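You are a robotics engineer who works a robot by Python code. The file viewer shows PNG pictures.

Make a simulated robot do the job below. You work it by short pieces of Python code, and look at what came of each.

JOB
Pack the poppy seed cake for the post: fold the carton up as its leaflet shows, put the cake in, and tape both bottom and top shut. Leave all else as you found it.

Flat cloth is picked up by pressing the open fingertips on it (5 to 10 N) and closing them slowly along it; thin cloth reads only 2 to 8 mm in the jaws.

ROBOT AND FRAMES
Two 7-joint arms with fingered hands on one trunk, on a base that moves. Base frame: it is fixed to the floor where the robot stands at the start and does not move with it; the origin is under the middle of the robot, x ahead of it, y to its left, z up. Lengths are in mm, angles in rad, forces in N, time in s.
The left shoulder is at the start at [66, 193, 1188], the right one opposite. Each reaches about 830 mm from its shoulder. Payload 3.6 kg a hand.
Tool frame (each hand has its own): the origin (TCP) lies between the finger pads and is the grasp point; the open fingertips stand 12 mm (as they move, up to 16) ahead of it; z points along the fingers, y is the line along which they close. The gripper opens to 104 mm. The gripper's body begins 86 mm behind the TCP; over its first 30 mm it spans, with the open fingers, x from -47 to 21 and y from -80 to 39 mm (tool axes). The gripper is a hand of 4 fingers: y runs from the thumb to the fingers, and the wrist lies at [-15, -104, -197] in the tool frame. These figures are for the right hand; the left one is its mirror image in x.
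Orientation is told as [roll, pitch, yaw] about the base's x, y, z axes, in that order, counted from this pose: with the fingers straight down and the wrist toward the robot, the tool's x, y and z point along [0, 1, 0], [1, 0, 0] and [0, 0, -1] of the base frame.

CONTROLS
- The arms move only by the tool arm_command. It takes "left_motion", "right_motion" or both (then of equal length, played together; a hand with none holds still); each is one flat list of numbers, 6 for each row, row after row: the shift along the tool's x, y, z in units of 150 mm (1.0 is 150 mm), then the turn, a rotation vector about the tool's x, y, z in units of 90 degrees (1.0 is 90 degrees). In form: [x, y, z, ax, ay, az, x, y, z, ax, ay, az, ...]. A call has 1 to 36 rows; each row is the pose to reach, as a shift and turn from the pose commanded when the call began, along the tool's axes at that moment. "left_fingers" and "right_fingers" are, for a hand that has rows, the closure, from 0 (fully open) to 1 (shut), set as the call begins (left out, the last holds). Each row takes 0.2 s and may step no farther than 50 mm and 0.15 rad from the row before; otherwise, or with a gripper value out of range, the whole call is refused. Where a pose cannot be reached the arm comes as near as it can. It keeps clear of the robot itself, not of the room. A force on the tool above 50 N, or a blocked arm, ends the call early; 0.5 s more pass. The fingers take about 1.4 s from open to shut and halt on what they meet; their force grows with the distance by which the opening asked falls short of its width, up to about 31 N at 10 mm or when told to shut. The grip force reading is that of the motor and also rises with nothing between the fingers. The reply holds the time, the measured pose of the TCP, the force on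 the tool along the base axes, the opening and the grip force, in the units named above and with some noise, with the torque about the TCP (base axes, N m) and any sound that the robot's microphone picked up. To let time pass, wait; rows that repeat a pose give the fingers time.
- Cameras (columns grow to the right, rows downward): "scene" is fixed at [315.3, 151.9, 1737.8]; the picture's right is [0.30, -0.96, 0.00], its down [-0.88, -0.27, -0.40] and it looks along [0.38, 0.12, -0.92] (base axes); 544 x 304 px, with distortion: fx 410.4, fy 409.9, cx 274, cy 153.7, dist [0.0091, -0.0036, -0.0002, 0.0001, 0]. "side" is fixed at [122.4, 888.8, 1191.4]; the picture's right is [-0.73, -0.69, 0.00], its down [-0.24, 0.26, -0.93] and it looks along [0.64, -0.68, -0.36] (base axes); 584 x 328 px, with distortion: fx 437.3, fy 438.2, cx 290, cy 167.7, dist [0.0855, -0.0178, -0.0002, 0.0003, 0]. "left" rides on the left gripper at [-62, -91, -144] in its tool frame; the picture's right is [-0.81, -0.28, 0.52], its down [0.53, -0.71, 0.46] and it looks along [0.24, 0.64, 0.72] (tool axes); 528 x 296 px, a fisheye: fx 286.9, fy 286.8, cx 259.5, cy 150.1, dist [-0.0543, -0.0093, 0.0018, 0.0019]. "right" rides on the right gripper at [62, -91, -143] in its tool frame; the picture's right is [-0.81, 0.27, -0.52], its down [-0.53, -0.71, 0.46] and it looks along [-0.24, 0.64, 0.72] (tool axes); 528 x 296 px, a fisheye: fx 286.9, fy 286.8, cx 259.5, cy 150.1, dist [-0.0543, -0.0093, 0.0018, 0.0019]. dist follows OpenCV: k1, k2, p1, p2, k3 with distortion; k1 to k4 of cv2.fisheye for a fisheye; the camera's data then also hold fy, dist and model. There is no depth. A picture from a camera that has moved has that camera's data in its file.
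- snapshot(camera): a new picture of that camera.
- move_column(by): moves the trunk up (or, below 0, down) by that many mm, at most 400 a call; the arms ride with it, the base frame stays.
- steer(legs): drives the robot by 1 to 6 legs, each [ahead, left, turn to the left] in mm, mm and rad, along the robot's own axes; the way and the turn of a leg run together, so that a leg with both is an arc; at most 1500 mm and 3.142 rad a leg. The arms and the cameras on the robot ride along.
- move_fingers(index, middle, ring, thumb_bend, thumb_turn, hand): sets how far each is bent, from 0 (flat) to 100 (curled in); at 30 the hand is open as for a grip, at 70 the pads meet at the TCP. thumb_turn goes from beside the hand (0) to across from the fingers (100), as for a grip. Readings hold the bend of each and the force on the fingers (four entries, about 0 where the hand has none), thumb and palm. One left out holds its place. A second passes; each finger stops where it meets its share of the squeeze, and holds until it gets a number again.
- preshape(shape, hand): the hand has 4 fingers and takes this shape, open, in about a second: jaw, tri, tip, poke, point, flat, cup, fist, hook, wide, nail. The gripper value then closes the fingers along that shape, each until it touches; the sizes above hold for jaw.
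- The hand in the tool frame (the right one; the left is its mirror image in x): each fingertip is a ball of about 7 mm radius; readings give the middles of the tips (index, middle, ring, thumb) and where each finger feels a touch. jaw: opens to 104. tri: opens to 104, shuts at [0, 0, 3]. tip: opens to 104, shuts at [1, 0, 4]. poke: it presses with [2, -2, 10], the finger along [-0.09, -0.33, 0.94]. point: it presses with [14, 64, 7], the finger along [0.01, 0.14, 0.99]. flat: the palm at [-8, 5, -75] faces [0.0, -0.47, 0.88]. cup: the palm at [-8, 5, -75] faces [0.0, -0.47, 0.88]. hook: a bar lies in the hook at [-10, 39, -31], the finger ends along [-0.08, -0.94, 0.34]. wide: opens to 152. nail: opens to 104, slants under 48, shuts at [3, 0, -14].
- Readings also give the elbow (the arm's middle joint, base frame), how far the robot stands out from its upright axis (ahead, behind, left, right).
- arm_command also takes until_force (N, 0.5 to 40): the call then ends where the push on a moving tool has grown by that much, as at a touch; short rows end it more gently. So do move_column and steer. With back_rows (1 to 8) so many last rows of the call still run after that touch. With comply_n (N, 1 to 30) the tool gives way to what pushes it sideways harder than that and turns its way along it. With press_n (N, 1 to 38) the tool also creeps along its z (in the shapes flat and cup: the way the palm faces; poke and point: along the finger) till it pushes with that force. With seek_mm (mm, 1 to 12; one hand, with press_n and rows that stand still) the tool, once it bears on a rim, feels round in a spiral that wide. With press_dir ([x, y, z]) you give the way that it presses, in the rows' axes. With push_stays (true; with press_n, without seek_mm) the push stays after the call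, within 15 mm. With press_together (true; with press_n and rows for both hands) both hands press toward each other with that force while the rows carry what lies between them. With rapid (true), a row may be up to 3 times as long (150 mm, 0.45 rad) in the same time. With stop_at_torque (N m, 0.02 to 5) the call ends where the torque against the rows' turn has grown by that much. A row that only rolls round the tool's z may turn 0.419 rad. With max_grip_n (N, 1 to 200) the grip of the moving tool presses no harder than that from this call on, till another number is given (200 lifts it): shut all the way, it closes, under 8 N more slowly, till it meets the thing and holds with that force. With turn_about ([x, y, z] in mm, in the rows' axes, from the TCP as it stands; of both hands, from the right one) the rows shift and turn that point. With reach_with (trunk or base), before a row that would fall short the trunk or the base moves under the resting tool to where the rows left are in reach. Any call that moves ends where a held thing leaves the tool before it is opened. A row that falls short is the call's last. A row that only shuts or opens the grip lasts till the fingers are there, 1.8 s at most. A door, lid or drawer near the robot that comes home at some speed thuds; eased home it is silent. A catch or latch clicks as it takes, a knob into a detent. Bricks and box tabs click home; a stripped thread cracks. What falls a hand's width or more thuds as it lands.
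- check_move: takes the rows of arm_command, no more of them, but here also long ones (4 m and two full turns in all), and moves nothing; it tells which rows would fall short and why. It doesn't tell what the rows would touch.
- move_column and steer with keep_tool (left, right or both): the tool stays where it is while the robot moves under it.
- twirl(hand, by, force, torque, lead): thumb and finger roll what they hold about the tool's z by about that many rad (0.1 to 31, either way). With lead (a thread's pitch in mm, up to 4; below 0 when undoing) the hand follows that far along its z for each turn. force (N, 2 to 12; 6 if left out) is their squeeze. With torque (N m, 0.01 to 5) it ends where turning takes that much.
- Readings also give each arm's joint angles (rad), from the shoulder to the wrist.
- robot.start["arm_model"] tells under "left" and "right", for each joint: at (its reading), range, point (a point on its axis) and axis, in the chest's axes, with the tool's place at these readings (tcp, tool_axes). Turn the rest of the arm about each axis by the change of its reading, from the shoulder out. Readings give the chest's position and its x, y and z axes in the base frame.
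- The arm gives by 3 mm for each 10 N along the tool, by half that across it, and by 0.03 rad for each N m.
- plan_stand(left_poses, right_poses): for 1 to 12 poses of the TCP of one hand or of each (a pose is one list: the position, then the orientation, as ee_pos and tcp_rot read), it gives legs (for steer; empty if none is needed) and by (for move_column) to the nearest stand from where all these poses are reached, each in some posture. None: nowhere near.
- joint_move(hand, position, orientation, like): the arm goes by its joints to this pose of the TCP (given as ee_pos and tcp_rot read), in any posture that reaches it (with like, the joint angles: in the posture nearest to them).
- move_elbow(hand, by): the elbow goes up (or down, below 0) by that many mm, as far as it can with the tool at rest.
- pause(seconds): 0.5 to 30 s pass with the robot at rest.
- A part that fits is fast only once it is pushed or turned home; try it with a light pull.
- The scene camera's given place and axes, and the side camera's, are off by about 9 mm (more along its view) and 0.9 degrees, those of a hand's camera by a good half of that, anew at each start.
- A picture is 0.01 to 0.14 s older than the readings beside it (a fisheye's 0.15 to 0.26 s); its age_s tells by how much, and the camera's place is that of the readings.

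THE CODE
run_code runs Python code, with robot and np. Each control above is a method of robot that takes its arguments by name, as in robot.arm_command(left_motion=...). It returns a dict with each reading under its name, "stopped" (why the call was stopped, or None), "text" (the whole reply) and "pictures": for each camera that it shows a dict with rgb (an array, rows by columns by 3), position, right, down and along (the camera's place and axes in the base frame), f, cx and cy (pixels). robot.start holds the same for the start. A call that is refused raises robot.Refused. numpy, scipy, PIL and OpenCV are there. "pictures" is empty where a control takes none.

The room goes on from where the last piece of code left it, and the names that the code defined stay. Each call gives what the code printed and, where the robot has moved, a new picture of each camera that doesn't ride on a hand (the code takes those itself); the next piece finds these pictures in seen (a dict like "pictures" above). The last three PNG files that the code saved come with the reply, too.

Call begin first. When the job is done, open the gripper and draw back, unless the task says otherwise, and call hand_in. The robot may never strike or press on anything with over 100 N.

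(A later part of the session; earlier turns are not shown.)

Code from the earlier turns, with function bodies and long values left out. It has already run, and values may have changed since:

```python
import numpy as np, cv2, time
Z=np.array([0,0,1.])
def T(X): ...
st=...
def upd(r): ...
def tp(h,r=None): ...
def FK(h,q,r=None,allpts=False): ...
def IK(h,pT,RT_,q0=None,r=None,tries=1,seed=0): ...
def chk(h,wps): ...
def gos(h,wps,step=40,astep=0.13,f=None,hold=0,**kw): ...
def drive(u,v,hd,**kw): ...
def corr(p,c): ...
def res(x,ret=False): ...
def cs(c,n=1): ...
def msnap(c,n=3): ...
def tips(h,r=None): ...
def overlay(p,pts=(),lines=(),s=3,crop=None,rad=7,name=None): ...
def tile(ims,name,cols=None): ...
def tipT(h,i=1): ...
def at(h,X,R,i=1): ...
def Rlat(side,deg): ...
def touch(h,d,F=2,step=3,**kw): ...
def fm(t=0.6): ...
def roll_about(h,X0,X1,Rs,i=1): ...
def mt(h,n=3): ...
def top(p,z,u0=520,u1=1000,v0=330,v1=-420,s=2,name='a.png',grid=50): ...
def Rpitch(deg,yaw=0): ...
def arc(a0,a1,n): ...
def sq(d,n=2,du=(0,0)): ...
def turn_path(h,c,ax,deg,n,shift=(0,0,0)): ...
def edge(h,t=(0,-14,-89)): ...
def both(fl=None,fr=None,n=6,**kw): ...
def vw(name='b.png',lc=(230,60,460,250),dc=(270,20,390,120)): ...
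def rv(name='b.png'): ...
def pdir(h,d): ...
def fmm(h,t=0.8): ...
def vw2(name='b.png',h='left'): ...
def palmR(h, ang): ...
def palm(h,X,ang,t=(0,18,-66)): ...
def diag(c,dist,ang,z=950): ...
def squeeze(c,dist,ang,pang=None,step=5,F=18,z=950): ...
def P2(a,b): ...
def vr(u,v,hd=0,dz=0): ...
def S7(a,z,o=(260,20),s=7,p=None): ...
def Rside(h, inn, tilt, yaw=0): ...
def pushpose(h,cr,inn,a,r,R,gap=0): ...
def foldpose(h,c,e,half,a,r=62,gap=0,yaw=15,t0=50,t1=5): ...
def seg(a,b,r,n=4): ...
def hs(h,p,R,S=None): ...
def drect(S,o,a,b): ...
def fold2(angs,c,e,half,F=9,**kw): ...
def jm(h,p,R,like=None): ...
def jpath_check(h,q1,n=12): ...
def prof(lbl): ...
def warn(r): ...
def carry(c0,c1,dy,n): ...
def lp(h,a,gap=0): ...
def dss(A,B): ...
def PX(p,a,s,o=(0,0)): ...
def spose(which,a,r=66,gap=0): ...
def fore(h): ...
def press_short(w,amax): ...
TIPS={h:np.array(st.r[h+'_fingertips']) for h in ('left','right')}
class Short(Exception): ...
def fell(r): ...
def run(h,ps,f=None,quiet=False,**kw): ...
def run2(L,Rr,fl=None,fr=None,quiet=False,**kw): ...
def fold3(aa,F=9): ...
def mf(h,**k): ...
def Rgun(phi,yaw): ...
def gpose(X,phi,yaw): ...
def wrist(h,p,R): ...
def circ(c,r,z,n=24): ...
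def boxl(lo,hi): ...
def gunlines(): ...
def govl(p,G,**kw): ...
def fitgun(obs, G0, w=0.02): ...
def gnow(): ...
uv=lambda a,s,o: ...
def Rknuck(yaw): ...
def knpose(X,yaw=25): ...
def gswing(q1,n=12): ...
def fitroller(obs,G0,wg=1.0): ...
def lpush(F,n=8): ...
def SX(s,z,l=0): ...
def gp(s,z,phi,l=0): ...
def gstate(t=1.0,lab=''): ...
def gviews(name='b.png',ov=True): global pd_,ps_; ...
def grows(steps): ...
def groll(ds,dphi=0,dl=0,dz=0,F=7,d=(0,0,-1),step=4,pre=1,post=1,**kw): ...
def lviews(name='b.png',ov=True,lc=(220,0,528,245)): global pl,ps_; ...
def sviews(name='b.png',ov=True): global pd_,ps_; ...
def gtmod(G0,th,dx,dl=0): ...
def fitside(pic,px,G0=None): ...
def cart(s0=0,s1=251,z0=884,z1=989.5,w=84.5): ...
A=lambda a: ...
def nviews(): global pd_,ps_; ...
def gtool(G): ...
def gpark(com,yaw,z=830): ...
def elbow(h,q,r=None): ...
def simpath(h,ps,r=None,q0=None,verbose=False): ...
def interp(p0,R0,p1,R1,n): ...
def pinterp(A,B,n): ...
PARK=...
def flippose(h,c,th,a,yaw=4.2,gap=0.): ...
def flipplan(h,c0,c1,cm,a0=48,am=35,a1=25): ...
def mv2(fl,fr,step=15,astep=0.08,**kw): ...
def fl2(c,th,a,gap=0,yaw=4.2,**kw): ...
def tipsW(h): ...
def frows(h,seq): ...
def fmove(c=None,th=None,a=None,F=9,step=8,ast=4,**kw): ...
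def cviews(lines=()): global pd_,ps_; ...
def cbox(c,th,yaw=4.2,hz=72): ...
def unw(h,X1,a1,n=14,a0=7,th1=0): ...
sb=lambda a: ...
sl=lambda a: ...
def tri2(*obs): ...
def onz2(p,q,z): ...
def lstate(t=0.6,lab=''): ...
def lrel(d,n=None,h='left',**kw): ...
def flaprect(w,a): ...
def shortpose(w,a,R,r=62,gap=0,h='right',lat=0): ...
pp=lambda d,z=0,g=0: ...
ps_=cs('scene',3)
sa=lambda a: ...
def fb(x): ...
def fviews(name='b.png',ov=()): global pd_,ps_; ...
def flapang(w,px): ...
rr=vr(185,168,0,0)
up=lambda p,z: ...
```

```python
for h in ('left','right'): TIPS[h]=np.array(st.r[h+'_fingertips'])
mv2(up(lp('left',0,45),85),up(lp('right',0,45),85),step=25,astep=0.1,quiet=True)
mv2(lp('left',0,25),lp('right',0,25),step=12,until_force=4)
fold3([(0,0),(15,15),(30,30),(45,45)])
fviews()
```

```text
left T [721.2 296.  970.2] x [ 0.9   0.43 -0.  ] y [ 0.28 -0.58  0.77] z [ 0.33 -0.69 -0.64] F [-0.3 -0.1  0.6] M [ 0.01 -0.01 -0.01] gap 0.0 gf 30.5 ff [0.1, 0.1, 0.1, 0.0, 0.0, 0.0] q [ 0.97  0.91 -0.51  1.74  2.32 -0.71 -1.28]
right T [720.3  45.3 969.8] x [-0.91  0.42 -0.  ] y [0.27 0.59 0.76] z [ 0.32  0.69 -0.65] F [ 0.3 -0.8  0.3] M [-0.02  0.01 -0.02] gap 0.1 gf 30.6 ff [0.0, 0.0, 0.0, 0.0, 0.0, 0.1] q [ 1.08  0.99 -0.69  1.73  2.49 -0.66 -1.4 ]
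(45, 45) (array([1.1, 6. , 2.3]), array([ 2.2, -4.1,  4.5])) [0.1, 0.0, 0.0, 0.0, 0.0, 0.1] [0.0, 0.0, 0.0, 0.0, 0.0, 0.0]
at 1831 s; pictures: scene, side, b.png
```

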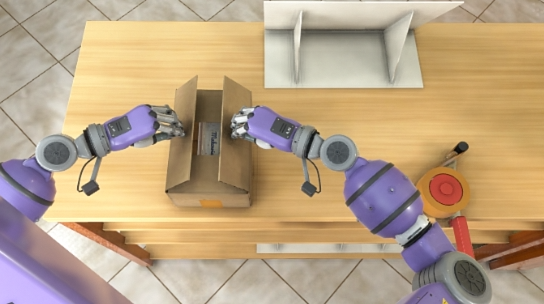

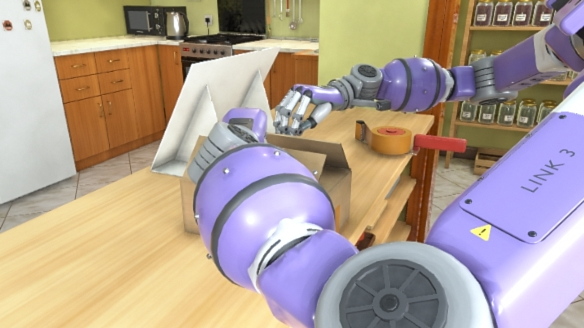

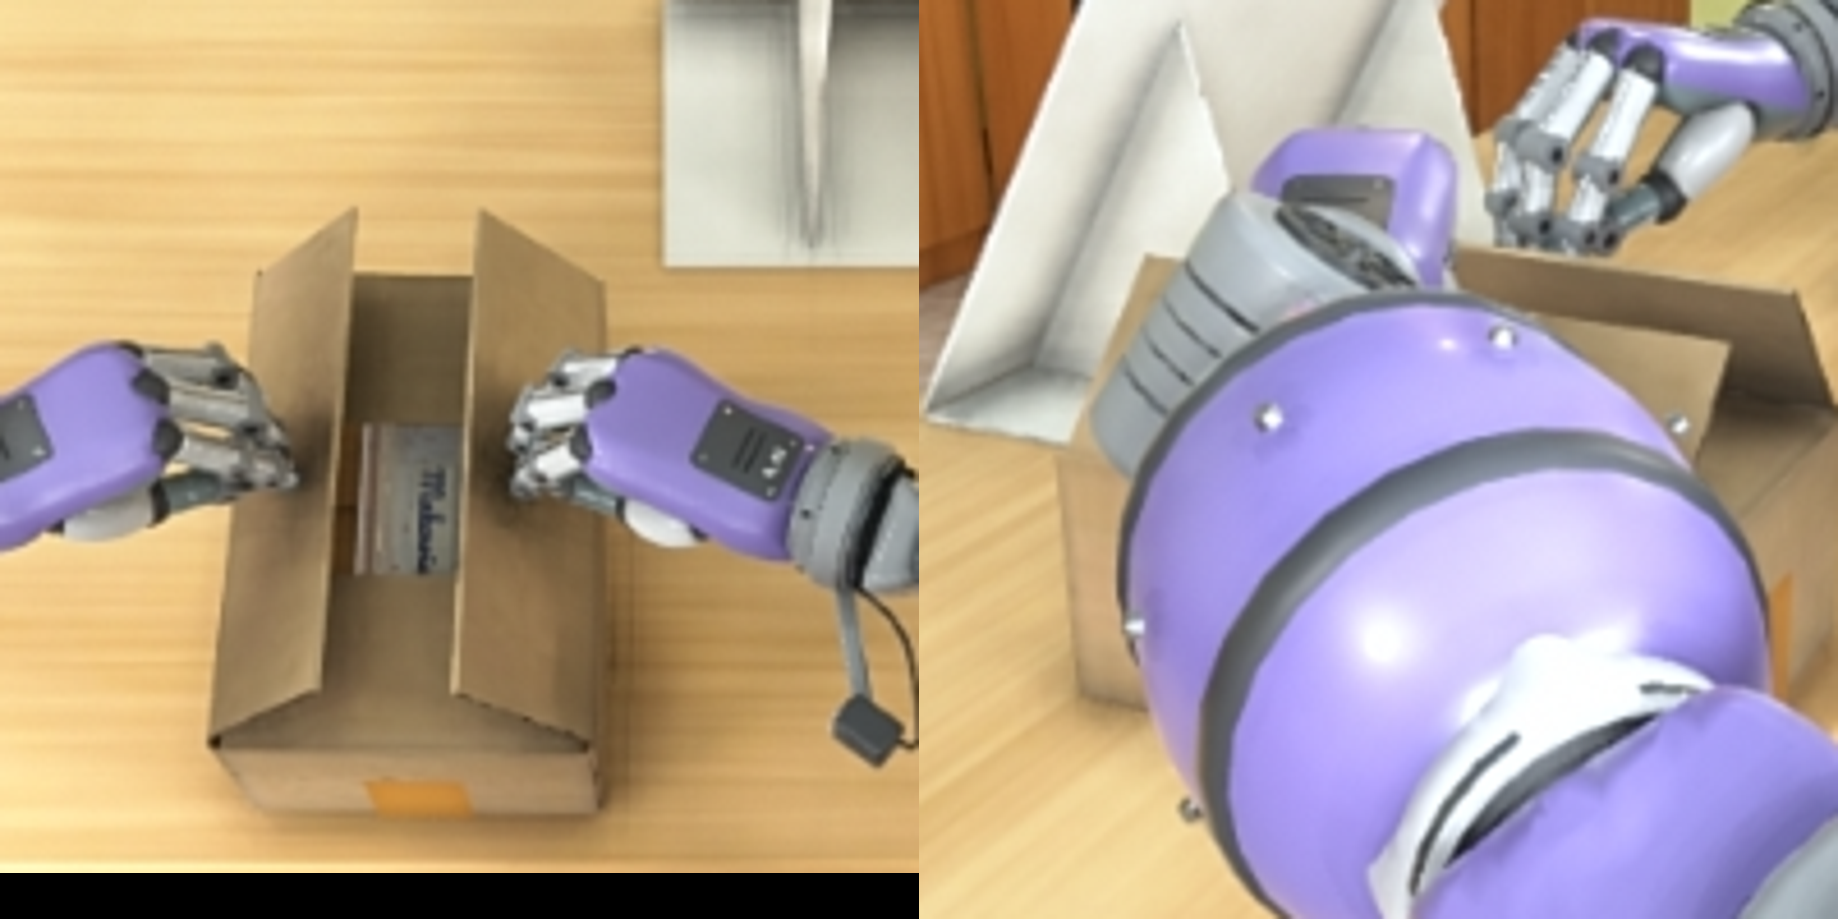

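```python
fold3([(55,55),(65,65),(75,75)],F=7)
fold3([(80,80),(84,84)],F=7)
print(fmm('left'),fmm('right'),tp('left')[0],tp('right')[0])
fviews()
```

```text
(75, 75) (array([-0.4,  3.6,  4.5]), array([ 1.4, -4.7,  4.4])) [0.0, 0.0, 0.0, 0.0, 0.1, 0.1] [0.0, 0.0, 0.0, 0.0, 0.0, 0.0]
(84, 84) (array([2.1, 1.4, 4.9]), array([-0.8, -1.5,  6. ])) [0.0, 0.1, 0.1, 0.1, 0.1, 0.0] [0.0, 0.0, 0.0, 0.1, 0.0, 0.0]
(array([2.7, 0.5, 4.6]), array([0.01, 0.01, 0.01]), [0.0, 0.0, 0.0, 0.0, 0.0, 0.0]) (array([-1.4, -1.7,  5.3]), array([-0.02, -0.04, -0.04]), [0.0, 0.1, 0.1, 0.0, 0.1, 0.1]) [720.636 208.016 921.9  ] [718.232 134.865 921.9  ]
at 1839 s; pictures: scene, side, b.png
```

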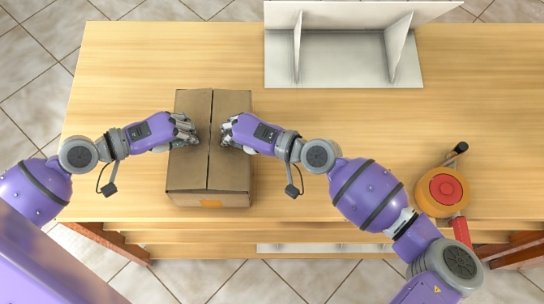

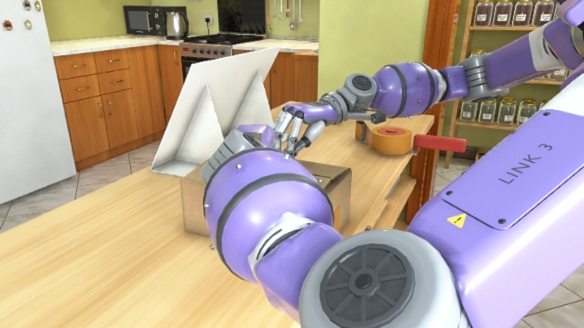

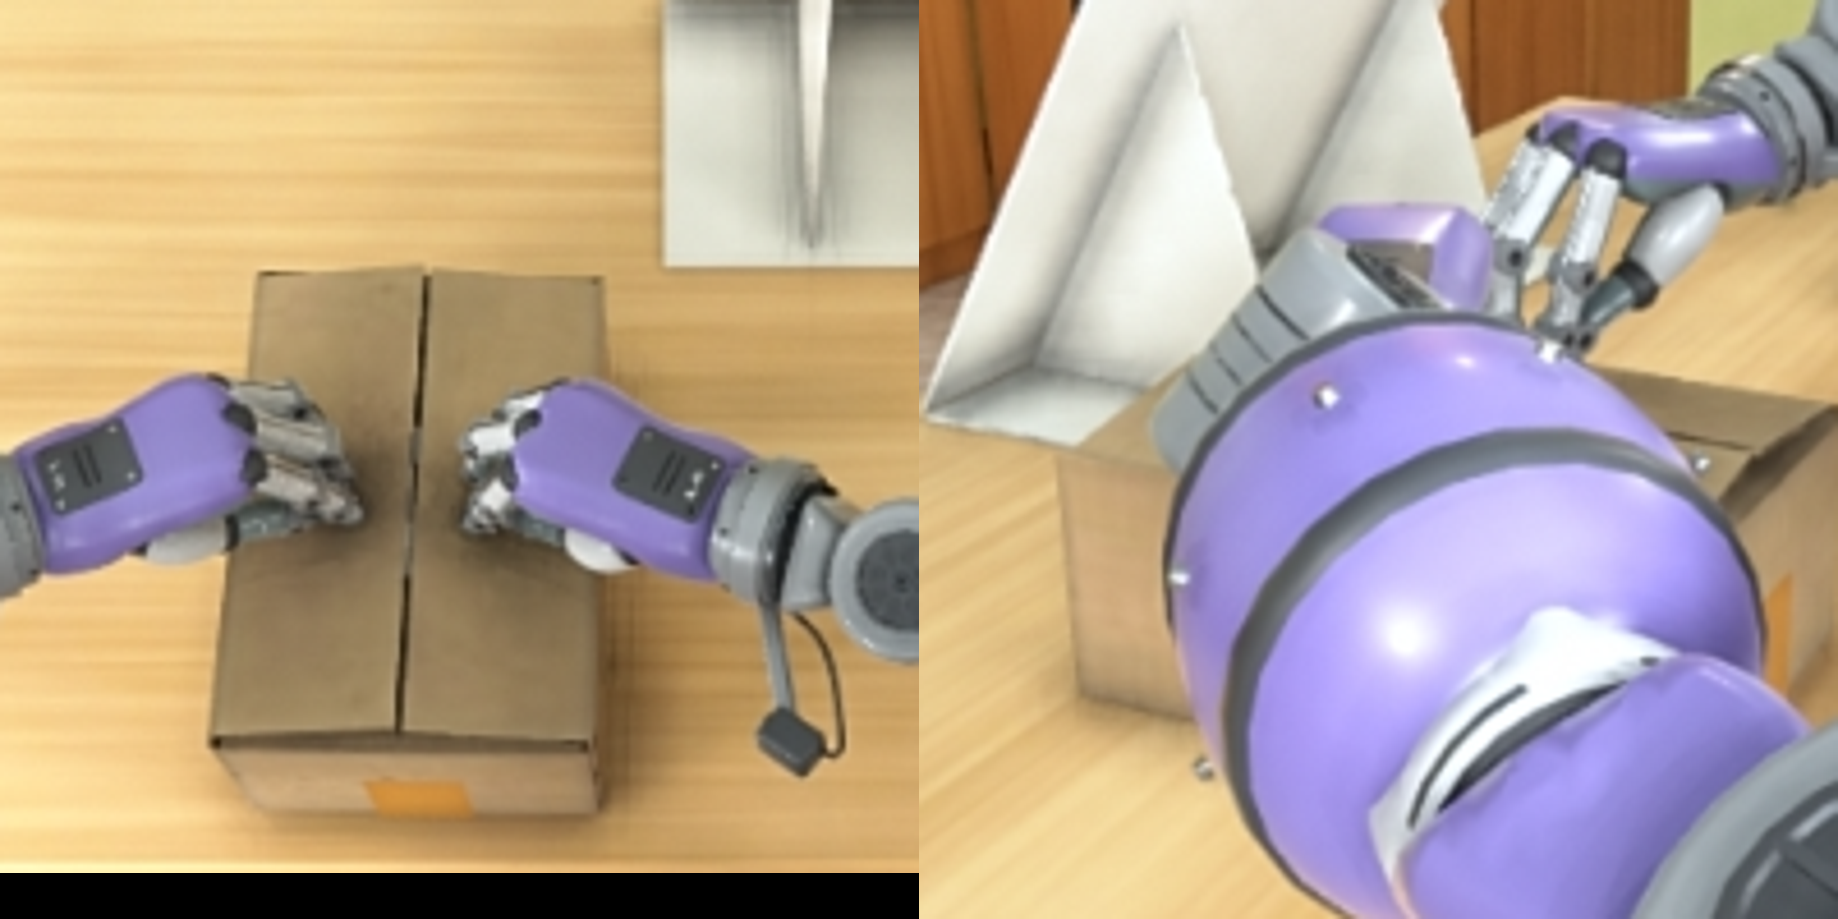

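```python
def rel2(dl,dr,n=1,**kw):
    a={}
    for h,d in (('left',dl),('right',dr)):
        R=tp(h)[1]; rows=[]
        for k in range(1,n+1): rows+=list(R.T@np.array(d,float)*k/n/150)+[0,0,0]
        a[h+'_motion']=[float(x) for x in rows]
    r=upd(robot.arm_command(**a,**kw)); warn(r); return r
for k in range(6):
    rel2((0,0,-1.7),(0,0,-1.7)); r=upd(robot.pause(seconds=0.6)); fl,fr=T(r['left_mean force']),T(r['right_mean force'])
    print(fl.round(1),fr.round(1),tp('left')[0][2],tp('right')[0][2])
    if min(fl[2],fr[2])>9 or max(fl[2],fr[2])>14: break
fviews(); ps_closed=ps_
upd(robot.pause(seconds=1.5))
rel2((0,6,40),(0,-6,40),n=8); rel2((0,70,70),(0,-70,70),n=5)
fviews('a.png')
```

```text
[0.3 1.9 4.1] [-0.2 -0.3  4.4] 920.0 920.6
[0.4 0.7 3.6] [-1.6 -0.2  4.3] 918.0 918.0
[0.5 0.4 3.5] [-0.  -0.5  4.4] 915.7 916.3
[0.6 1.9 4.2] [-0.8 -0.8  3.9] 914.7 914.3
[0.9 0.9 6.4] [-1.3 -0.5  5.8] 914.8 914.5
[0.4 1.  8.1] [-0.1 -0.9  7.2] 914.8 914.3
at 1861 s; pictures: scene, side, b.png, a.png
```

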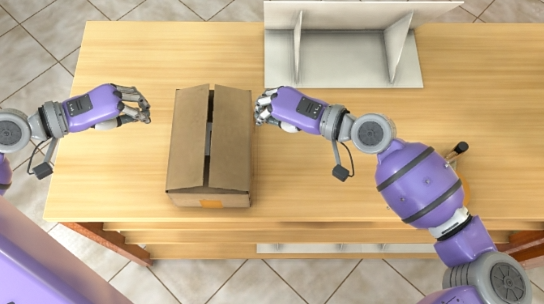

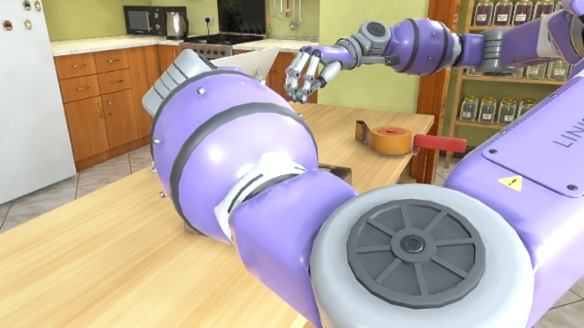

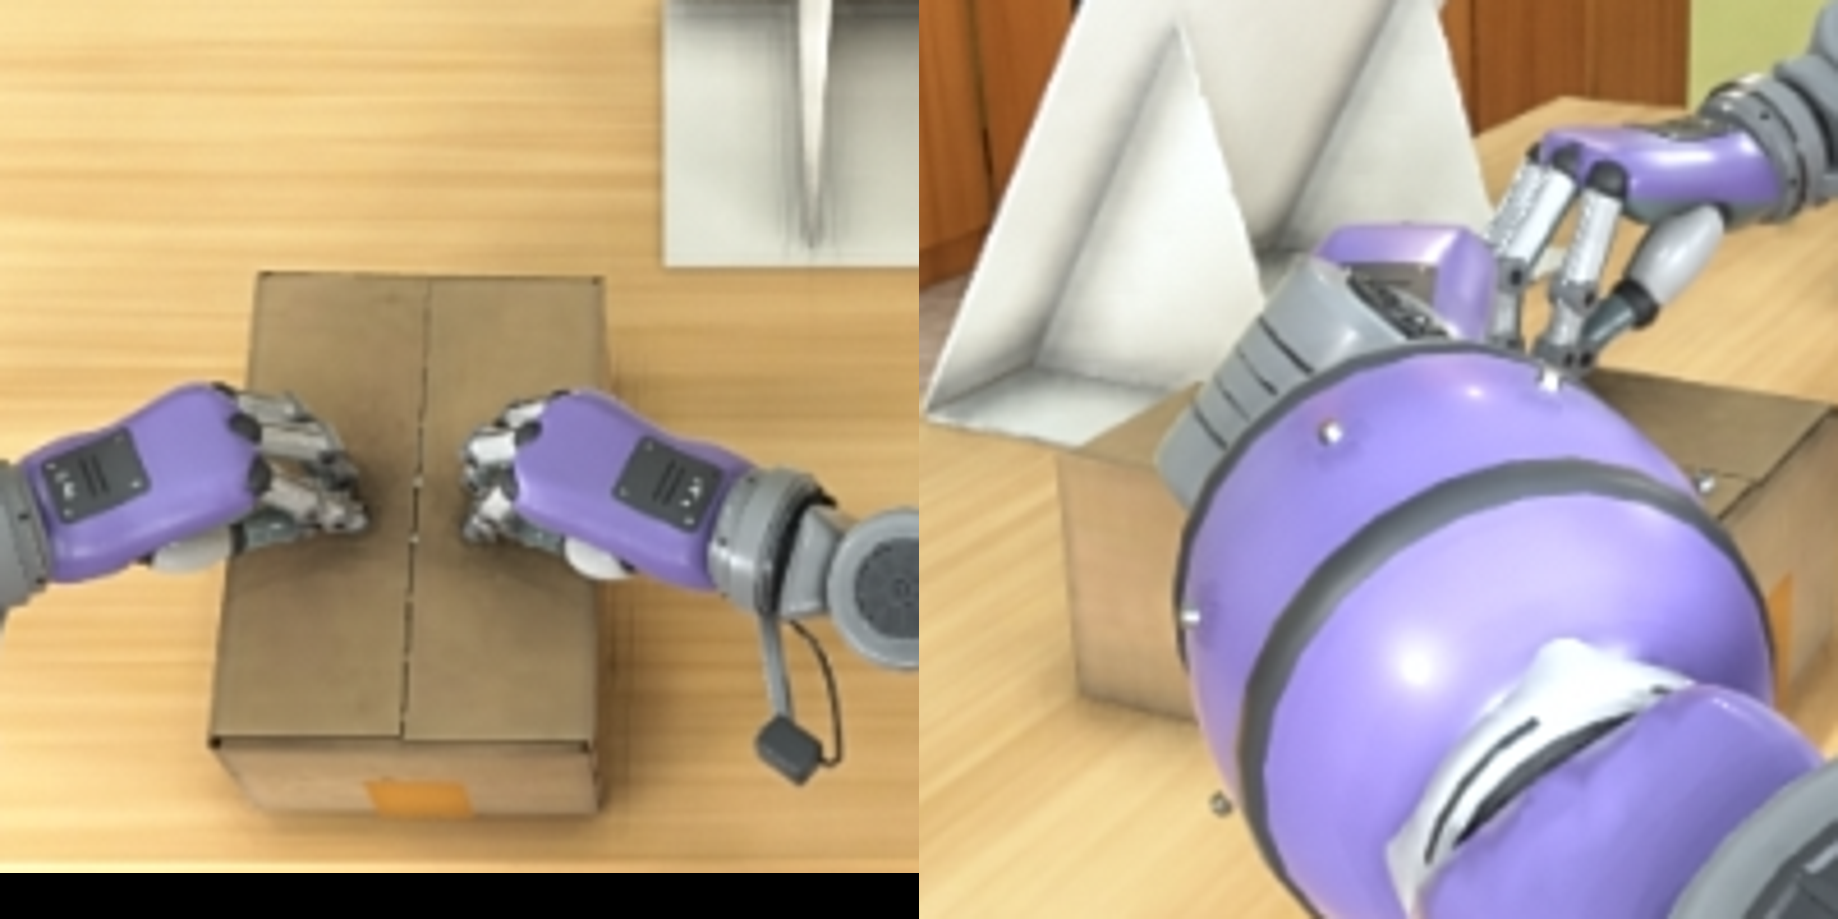

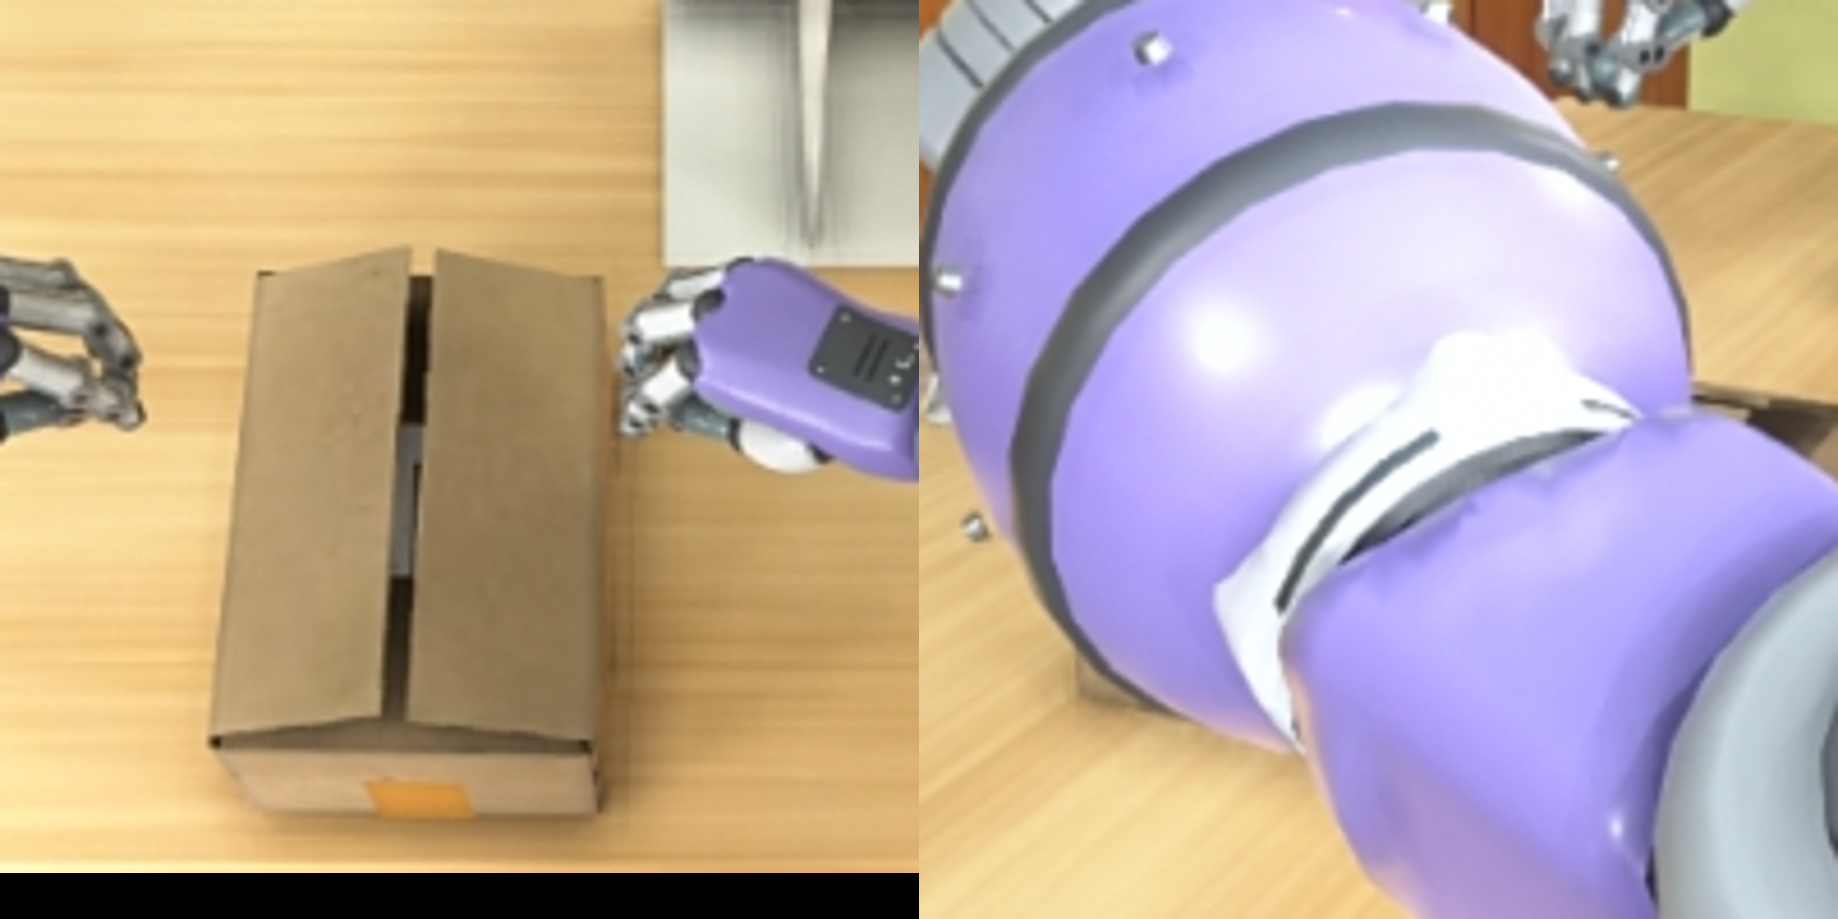

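```python
sa=lambda a:np.array(uv(a,4.6,(120,30)))
ZT=906.5
for nm,q_ in (('seam far',(429,279)),('seam near',(402,738)),('far L',(258,271)),('far R',(603,276)),('near L',(210,746)),('near R',(594,750))): print(nm,onz2(ps_closed,sa(q_),ZT))
(PL,RL),(PR_,RR)=tp('left'),tp('right')
mv2((np.array([620,380,1075.]),RL),(np.array([620,-10,1090.]),RR),step=25,quiet=True)
upd(robot.preshape(shape='hook',hand='left')); upd(robot.arm_command(left_motion=[0.]*6*9,left_fingers=1,max_grip_n=200)); print(st.r['left_bend'])
upd(robot.arm_command(right_motion=[0.]*6*8,right_fingers=0))
drive(87,-129,0.0); print(T(st.r['chest position']),PARK['chest'])
Pp,Rp_=PARK['tool']; preP=(Pp-Rp_[:,2]*125+Z*130,Rp_)
s_=IK('right',*preP,q0=PARK['q']); q1=s_[0][1]; print(s_[0][0],q1.round(2),st.r['right_joint angles'])
q0=np.array(st.r['right_joint angles'])
for k in range(0,11):
    q=q0+(q1-q0)*k/10; P,R,pts=FK('right',q,allpts=True); print(k,T(P).round(),T(pts[5]).round(),T(pts[3]).round())
```

```text
seam far [851.5 171.3 906.5]
seam near [609.9 167.9 906.5]
far L [854.7 257.1 906.5]
far R [854.7  84.  906.5]
near L [605.1 253.9 906.5]
near R [605.2  81.  906.5]
[100.0, 100.0, 100.0, 82.0, 13.0]
base (array([  86.248, -128.7  ]), 0.00029999999999996696) None
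[ 143.291 -130.732 1169.5  ] [ 139.733 -130.051 1172.   ]
0.0 [ 1.27  1.27 -0.6   1.57 -0.69  1.56  1.8 ] [1.367, 1.543, -0.792, 2.126, 2.651, -0.646, -1.107]
0 [ 524. -309. 1091.] [ 453. -502. 1177.] [ 197. -635. 1156.]
1 [ 594. -350. 1093.] [ 464. -511. 1177.] [ 203. -634. 1151.]
2 [ 649. -390. 1122.] [ 474. -520. 1176.] [ 209. -633. 1145.]
3 [ 679. -420. 1168.] [ 484. -529. 1174.] [ 216. -631. 1139.]
4 [ 684. -430. 1217.] [ 494. -538. 1172.] [ 222. -630. 1134.]
5 [ 666. -418. 1250.] [ 502. -548. 1169.] [ 227. -628. 1128.]
6 [ 634. -393. 1254.] [ 511. -557. 1166.] [ 233. -626. 1122.]
7 [ 599. -367. 1223.] [ 519. -567. 1162.] [ 239. -624. 1116.]
8 [ 566. -356. 1163.] [ 526. -576. 1157.] [ 244. -621. 1110.]
9 [ 538. -372. 1087.] [ 533. -586. 1151.] [ 249. -619. 1104.]
10 [ 511. -415. 1015.] [ 539. -596. 1144.] [ 254. -616. 1097.]
at 1879 s; pictures: scene, side
```

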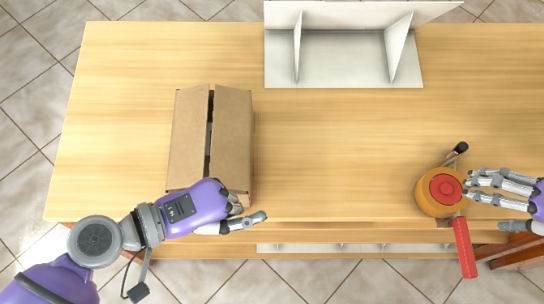

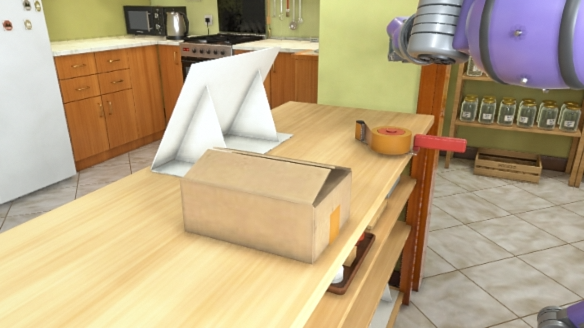

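```python
jm('right',*preP,like=q1)
gos('right',[(Pp-Rp_[:,2]*120,Rp_)],step=20)
ps_=cs('scene',3)
d=np.abs(ps_['rgb'].astype(int)-PARK['scene']['rgb'].astype(int)).mean(2)
tile([govl(PARK['scene'],PARK['G'],s=5,crop=(390,120,544,300)),govl(ps_,PARK['G'],s=5,crop=(390,120,544,300))],'b.png')
```

```text
right T [ 510.7 -414.4 1014.9] x [-1.   -0.06  0.02] y [-0.04  0.89  0.45] z [-0.05  0.45 -0.89] F [ 0.3 -0.6  0. ] M [-0.01  0.01  0.03] gap 97.8 gf 0.0 ff [0.0, 0.0, 0.0, 0.0, 0.0, 0.0] q [ 1.27  1.26 -0.59  1.56 -0.7   1.57  1.81]
right T [ 512.2 -413.2  881. ] x [-1.   -0.06  0.01] y [-0.05  0.89  0.45] z [-0.04  0.45 -0.89] F [-0.1  0.1  0.8] M [ 0.01 -0.   -0.01] gap 97.8 gf 0.0 ff [0.1, 0.0, 0.1, 0.0, 0.1, 0.0] q [ 1.06  1.17 -0.67  1.44 -0.78  1.46  1.51]
at 1890 s; pictures: scene, side, b.png
```

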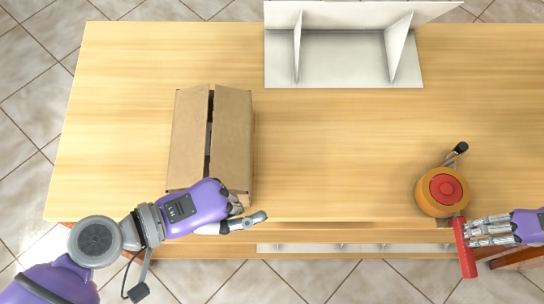

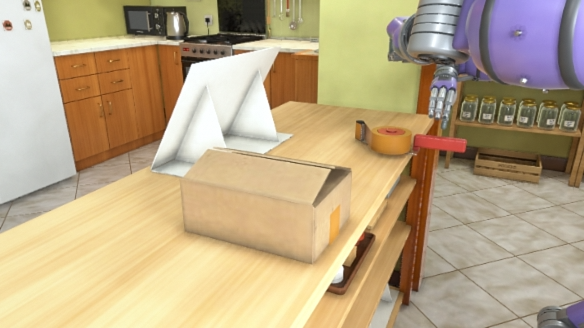

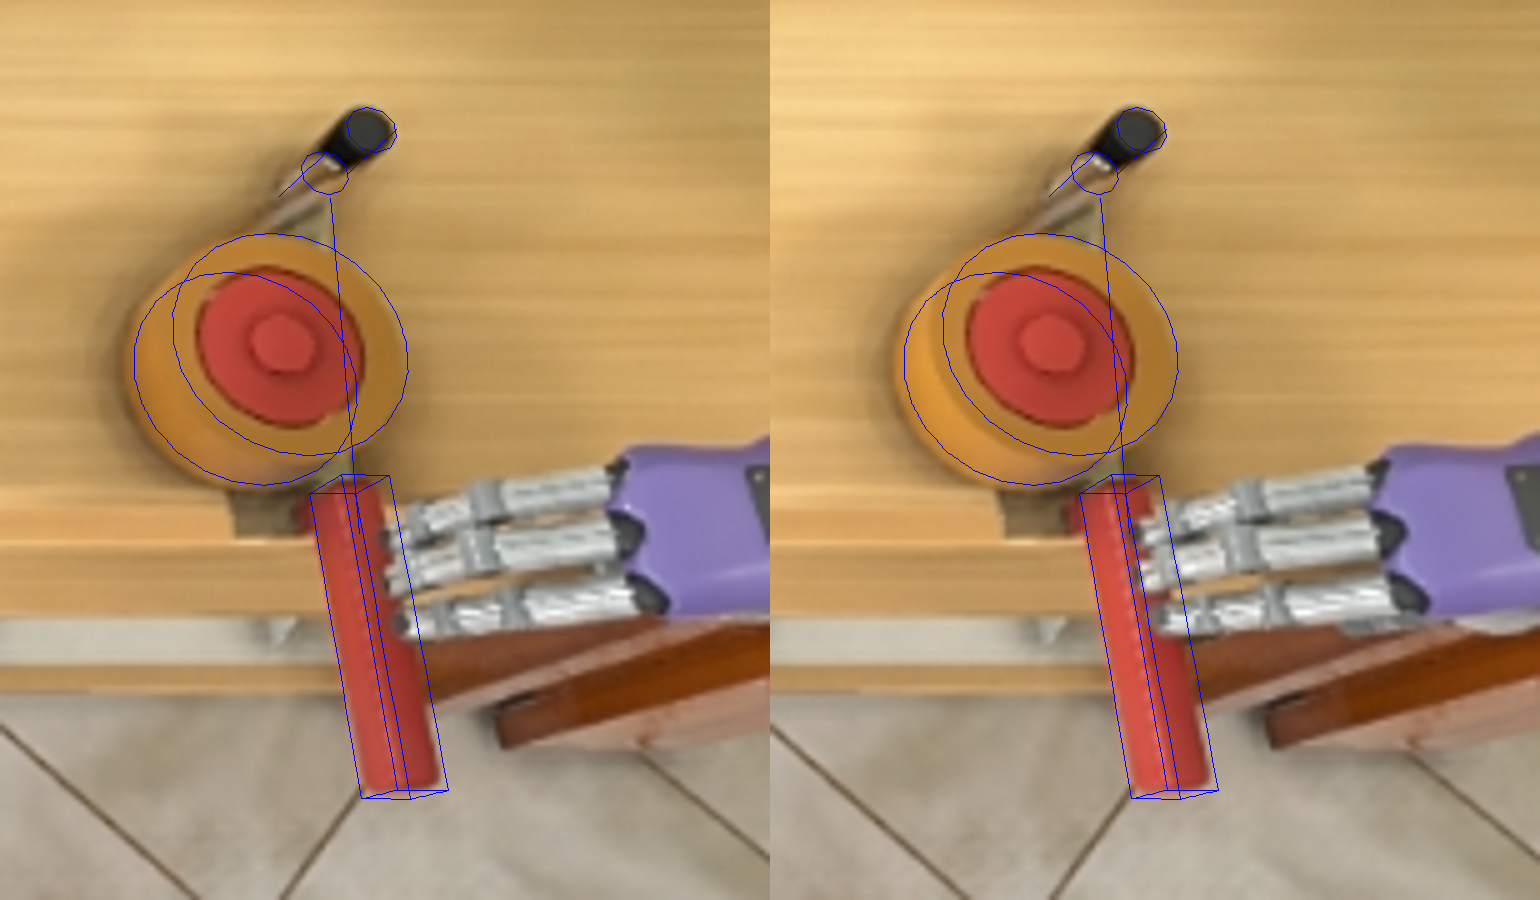

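```python
gos('right',[(Pp-Rp_[:,2]*14,Rp_)],step=10,until_force=3)
gos('right',[(Pp-Rp_[:,2]*2.5,Rp_)],step=2,until_force=1.5)
for b in (55,72,84,90,100,100):
    mf('right',index=b,middle=b,ring=b); print(T(st.r['right_force']).round(1))
mf('right',thumb_bend=66)
mf('right',index=100,middle=100,ring=100); print(fmm('right'),st.r['right_gripper_force'])
ps_=cs('scene',2); pd_=cs('side',2); G=gnow()
tile([govl(ps_,G,s=4,crop=(380,100,544,304)),govl(pd_,G,s=4.8,crop=(340,70,540,220))],'b.png')
```

```text
right T [ 505.6 -365.5  786.1] x [-1.   -0.06  0.02] y [-0.04  0.89  0.45] z [-0.04  0.45 -0.89] F [-0.1  0.7  0.7] M [-0.    0.02  0.02] gap 97.8 gf 0.0 ff [0.0, 0.0, 0.0, 0.1, 0.0, 0.0] q [ 0.97  1.01 -0.75  1.38 -0.88  1.33  1.4 ]
right T [ 508.  -361.1  775.8] x [-1.   -0.06  0.02] y [-0.04  0.89  0.45] z [-0.04  0.45 -0.89] F [-0.3  0.2 -0.5] M [-0.01 -0.01  0.01] gap 97.8 gf 0.2 ff [0.0, 0.0, 0.0, 0.0, 0.0, 0.1] q [ 0.97  0.99 -0.76  1.36 -0.89  1.32  1.39]
{'index': 55, 'middle': 55, 'ring': 55} [43.0, 55.0, 55.0, 34.0, 98.0] [[5.6, 40.4, 5.5], [-11.0, 25.4, 4.0], [-28.7, 26.4, 0.0], [-0.3, -60.4, 1.2]] [0.0, 0.0, 0.1, 0.1, 0.1, 0.0]  None
[ 0.4  0.2 -0.7]
{'index': 72, 'middle': 72, 'ring': 72} [71.0, 72.0, 72.0, 34.0, 98.0] [[5.9, 4.1, 1.4], [-10.2, 2.5, 1.2], [-26.5, 2.6, -3.5], [-0.3, -60.4, 1.2]] [0.0, 0.0, 0.0, 0.0, 0.0, 0.1]  None
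[-0.1  0.8  0.4]
{'index': 84, 'middle': 84, 'ring': 84} [81.0, 83.0, 82.0, 34.0, 98.0] [[4.1, -13.1, -16.0], [-10.6, -13.3, -22.7], [-23.9, -15.1, -25.5], [-0.3, -60.4, 1.2]] [0.3, 0.0, 0.0, 0.0, 0.0, 0.0]  None
[-0.4  1.4 -0.9]
{'index': 90, 'middle': 90, 'ring': 90} [89.0, 90.0, 90.0, 33.0, 99.0] [[5.6, -14.1, -37.1], [-9.2, -14.1, -39.6], [-25.0, -15.9, -44.2], [-0.3, -60.4, 1.2]] [0.4, 0.1, 2.5, 0.1, 0.1, 0.4] [[10.9, 18.4, -70.0], None, [-25.2, -14.7, -49.1], None] None
[-0.4  0.7 -0.7]
{'index': 100, 'middle': 100, 'ring': 100} [95.0, 95.0, 94.0, 33.0, 99.0] [[1.9, -13.9, -48.2], [-9.5, -14.6, -49.2], [-23.8, -19.4, -51.7], [-0.3, -60.4, 1.2]] [11.7, 11.9, 10.3, 0.1, 0.0, 27.9] [[2.5, -12.1, -50.5], [-10.1, -13.1, -52.2], [-22.9, -15.9, -54.3], None] None
[-1.2  2.   1.4]
{'index': 100, 'middle': 100, 'ring': 100} [94.0, 94.0, 94.0, 33.0, 99.0] [[5.1, -13.3, -47.7], [-9.1, -13.5, -48.4], [-24.7, -17.7, -51.5], [-0.3, -60.4, 1.2]] [10.7, 9.7, 12.4, 0.0, 0.0, 28.3] [[5.1, -10.5, -51.9], [-8.6, -11.6, -50.6], [-23.1, -16.2, -54.5], None] None
[-0.4  0.3  1.6]
{'thumb_bend': 66} [94.0, 94.0, 94.0, 39.0, 100.0] [[5.6, -12.0, -47.2], [-7.3, -12.4, -46.9], [-24.7, -17.7, -51.5], [2.7, -18.4, 3.8]] [11.5, 10.7, 12.5, 0.0, 0.0, 28.7] [[5.8, -10.6, -50.1], [-8.5, -10.1, -51.5], [-24.2, -16.2, -54.5], None] None
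{'index': 100, 'middle': 100, 'ring': 100} [94.0, 95.0, 94.0, 43.0, 100.0] [[3.6, -12.8, -46.8], [-9.0, -14.1, -48.0], [-24.3, -17.2, -51.7], [-2.7, -12.5, 3.4]] [15.4, 14.7, 12.9, 0.0, 0.0, 32.4] [[3.3, -10.6, -51.1], [-8.7, -12.9, -50.7], [-23.6, -16.5, -55.4], None] None
(array([0.3, 0.1, 0.6]), array([ 0.08,  0.1 , -0.02]), [15.0, 14.4, 12.5, 0.0, 0.1, 33.9]) 37.6
at 1908 s; pictures: scene, side, b.png
```

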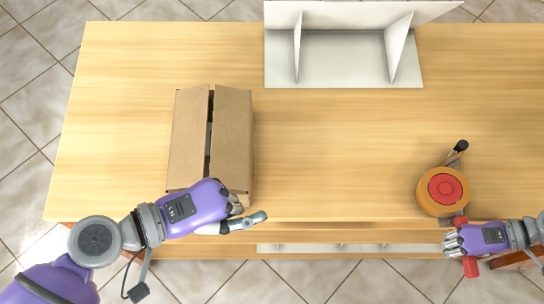

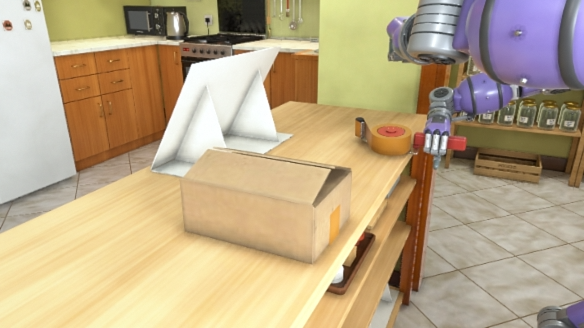

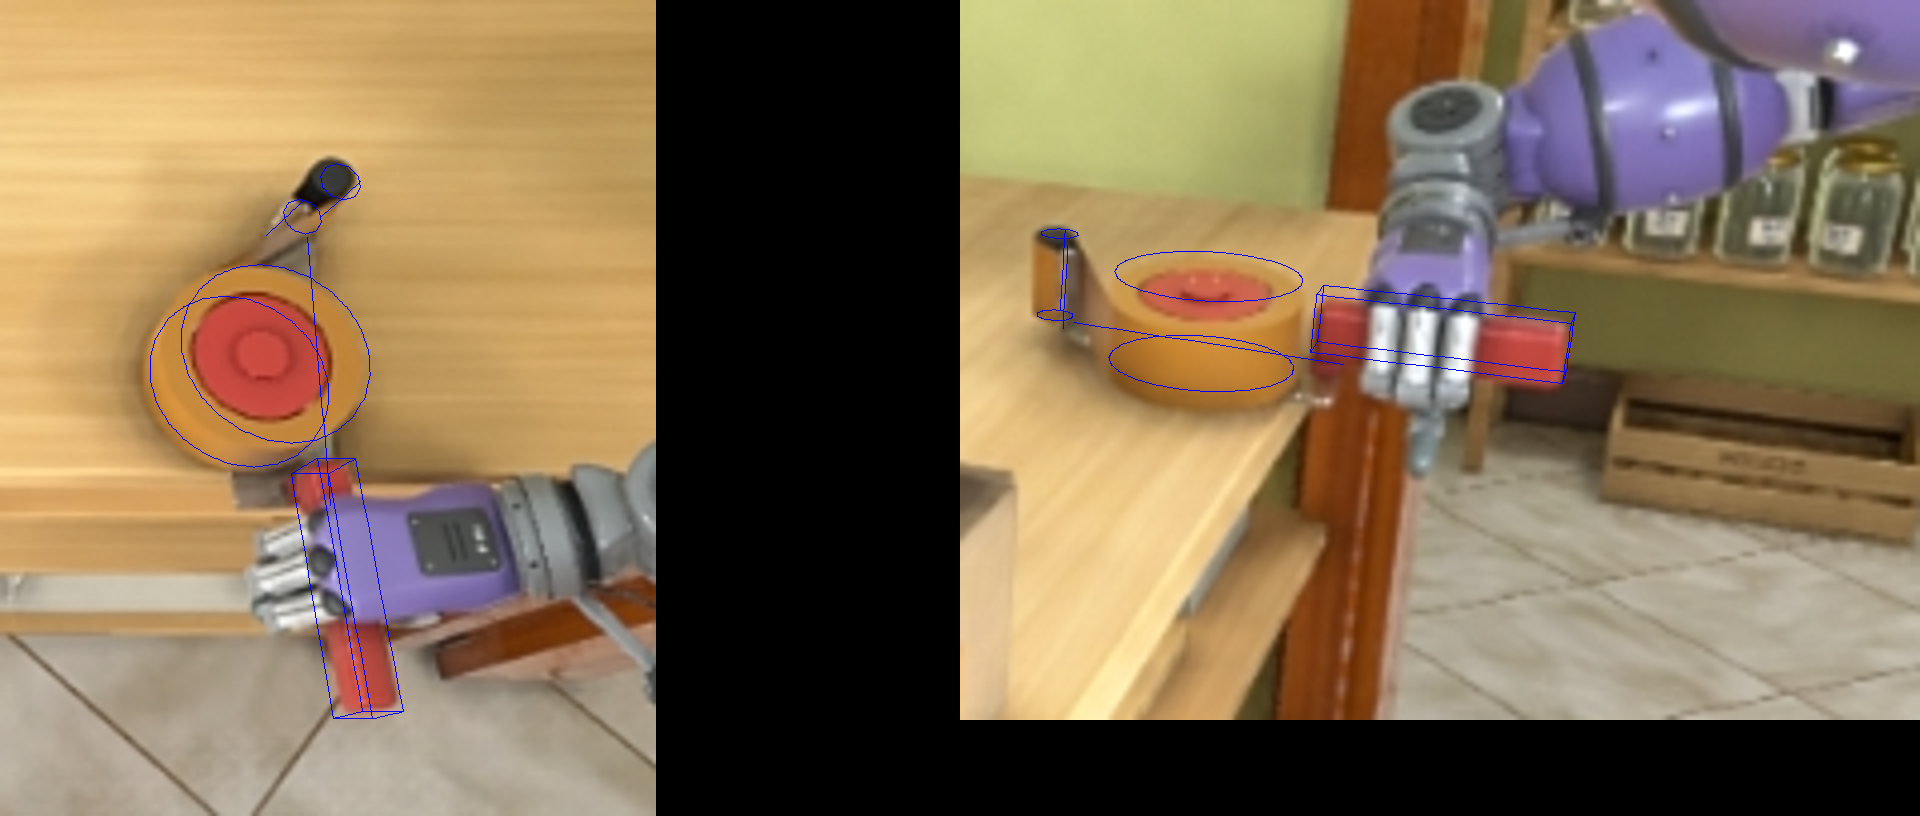

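```python
for k in range(3): mf('right',index=100,middle=100,ring=100); print(st.r['right_gripper_force'])
lrel((0,0,22),n=8,h='right'); print(fmm('right'),st.r['right_gripper_force'])
for k in range(2): mf('right',index=100,middle=100,ring=100); print(st.r['right_gripper_force'])
ps_=cs('scene',2); pd_=cs('side',2); G=gnow()
tile([govl(ps_,G,s=4,crop=(380,100,544,304)),govl(pd_,G,s=4.8,crop=(340,70,540,220))],'b.png')
```

```text
{'index': 100, 'middle': 100, 'ring': 100} [94.0, 95.0, 94.0, 43.0, 100.0] [[3.4, -13.5, -48.6], [-8.6, -12.6, -48.0], [-24.3, -17.2, -51.7], [-7.4, -12.8, 2.4]] [14.3, 18.0, 14.5, 0.1, 0.1, 36.4] [[4.0, -10.8, -51.5], [-8.3, -13.3, -50.5], [-24.3, -15.9, -54.2], None] None
41.2
{'index': 100, 'middle': 100, 'ring': 100} [94.0, 95.0, 94.0, 43.0, 100.0] [[3.4, -13.5, -48.6], [-10.1, -12.6, -48.1], [-24.3, -17.2, -51.7], [-12.5, -12.8, 2.4]] [13.8, 21.1, 14.5, 0.0, 0.0, 37.7] [[4.2, -11.1, -51.2], [-9.4, -14.0, -50.5], [-23.4, -16.1, -54.5], None] None
43.4
{'index': 100, 'middle': 100, 'ring': 100} [94.0, 95.0, 94.0, 44.0, 100.0] [[3.4, -13.5, -48.6], [-10.1, -12.6, -48.1], [-24.3, -17.2, -51.7], [-15.3, -11.9, -0.4]] [13.8, 21.7, 14.3, 0.1, 0.1, 38.3] [[4.3, -11.4, -50.9], [-8.9, -12.2, -50.9], [-23.9, -15.9, -55.0], None] None
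44.3
(array([ 0.1, -0. , -4.4]), array([ 0.03,  0.48, -0.01]), [13.8, 23.3, 16.3, 0.0, 0.1, 36.3]) 44.9
{'index': 100, 'middle': 100, 'ring': 100} [94.0, 95.0, 94.0, 44.0, 100.0] [[3.4, -13.5, -48.6], [-10.1, -12.6, -48.1], [-24.3, -17.2, -51.7], [-20.2, -11.0, -0.8]] [12.7, 22.5, 17.0, 0.1, 0.0, 35.3] [[4.1, -10.8, -51.5], [-8.7, -12.6, -50.5], [-24.5, -15.8, -54.2], None] None
43.6
{'index': 100, 'middle': 100, 'ring': 100} [94.0, 95.0, 94.0, 44.0, 100.0] [[3.4, -13.5, -48.6], [-10.1, -12.6, -48.1], [-24.3, -17.2, -51.7], [-20.2, -11.0, -0.8]] [12.7, 22.5, 17.0, 0.0, 0.1, 35.4] [[4.0, -11.3, -51.2], [-9.5, -12.9, -51.2], [-24.2, -15.8, -55.2], None] None
44.1
at 1916 s; pictures: scene, side, b.png
```

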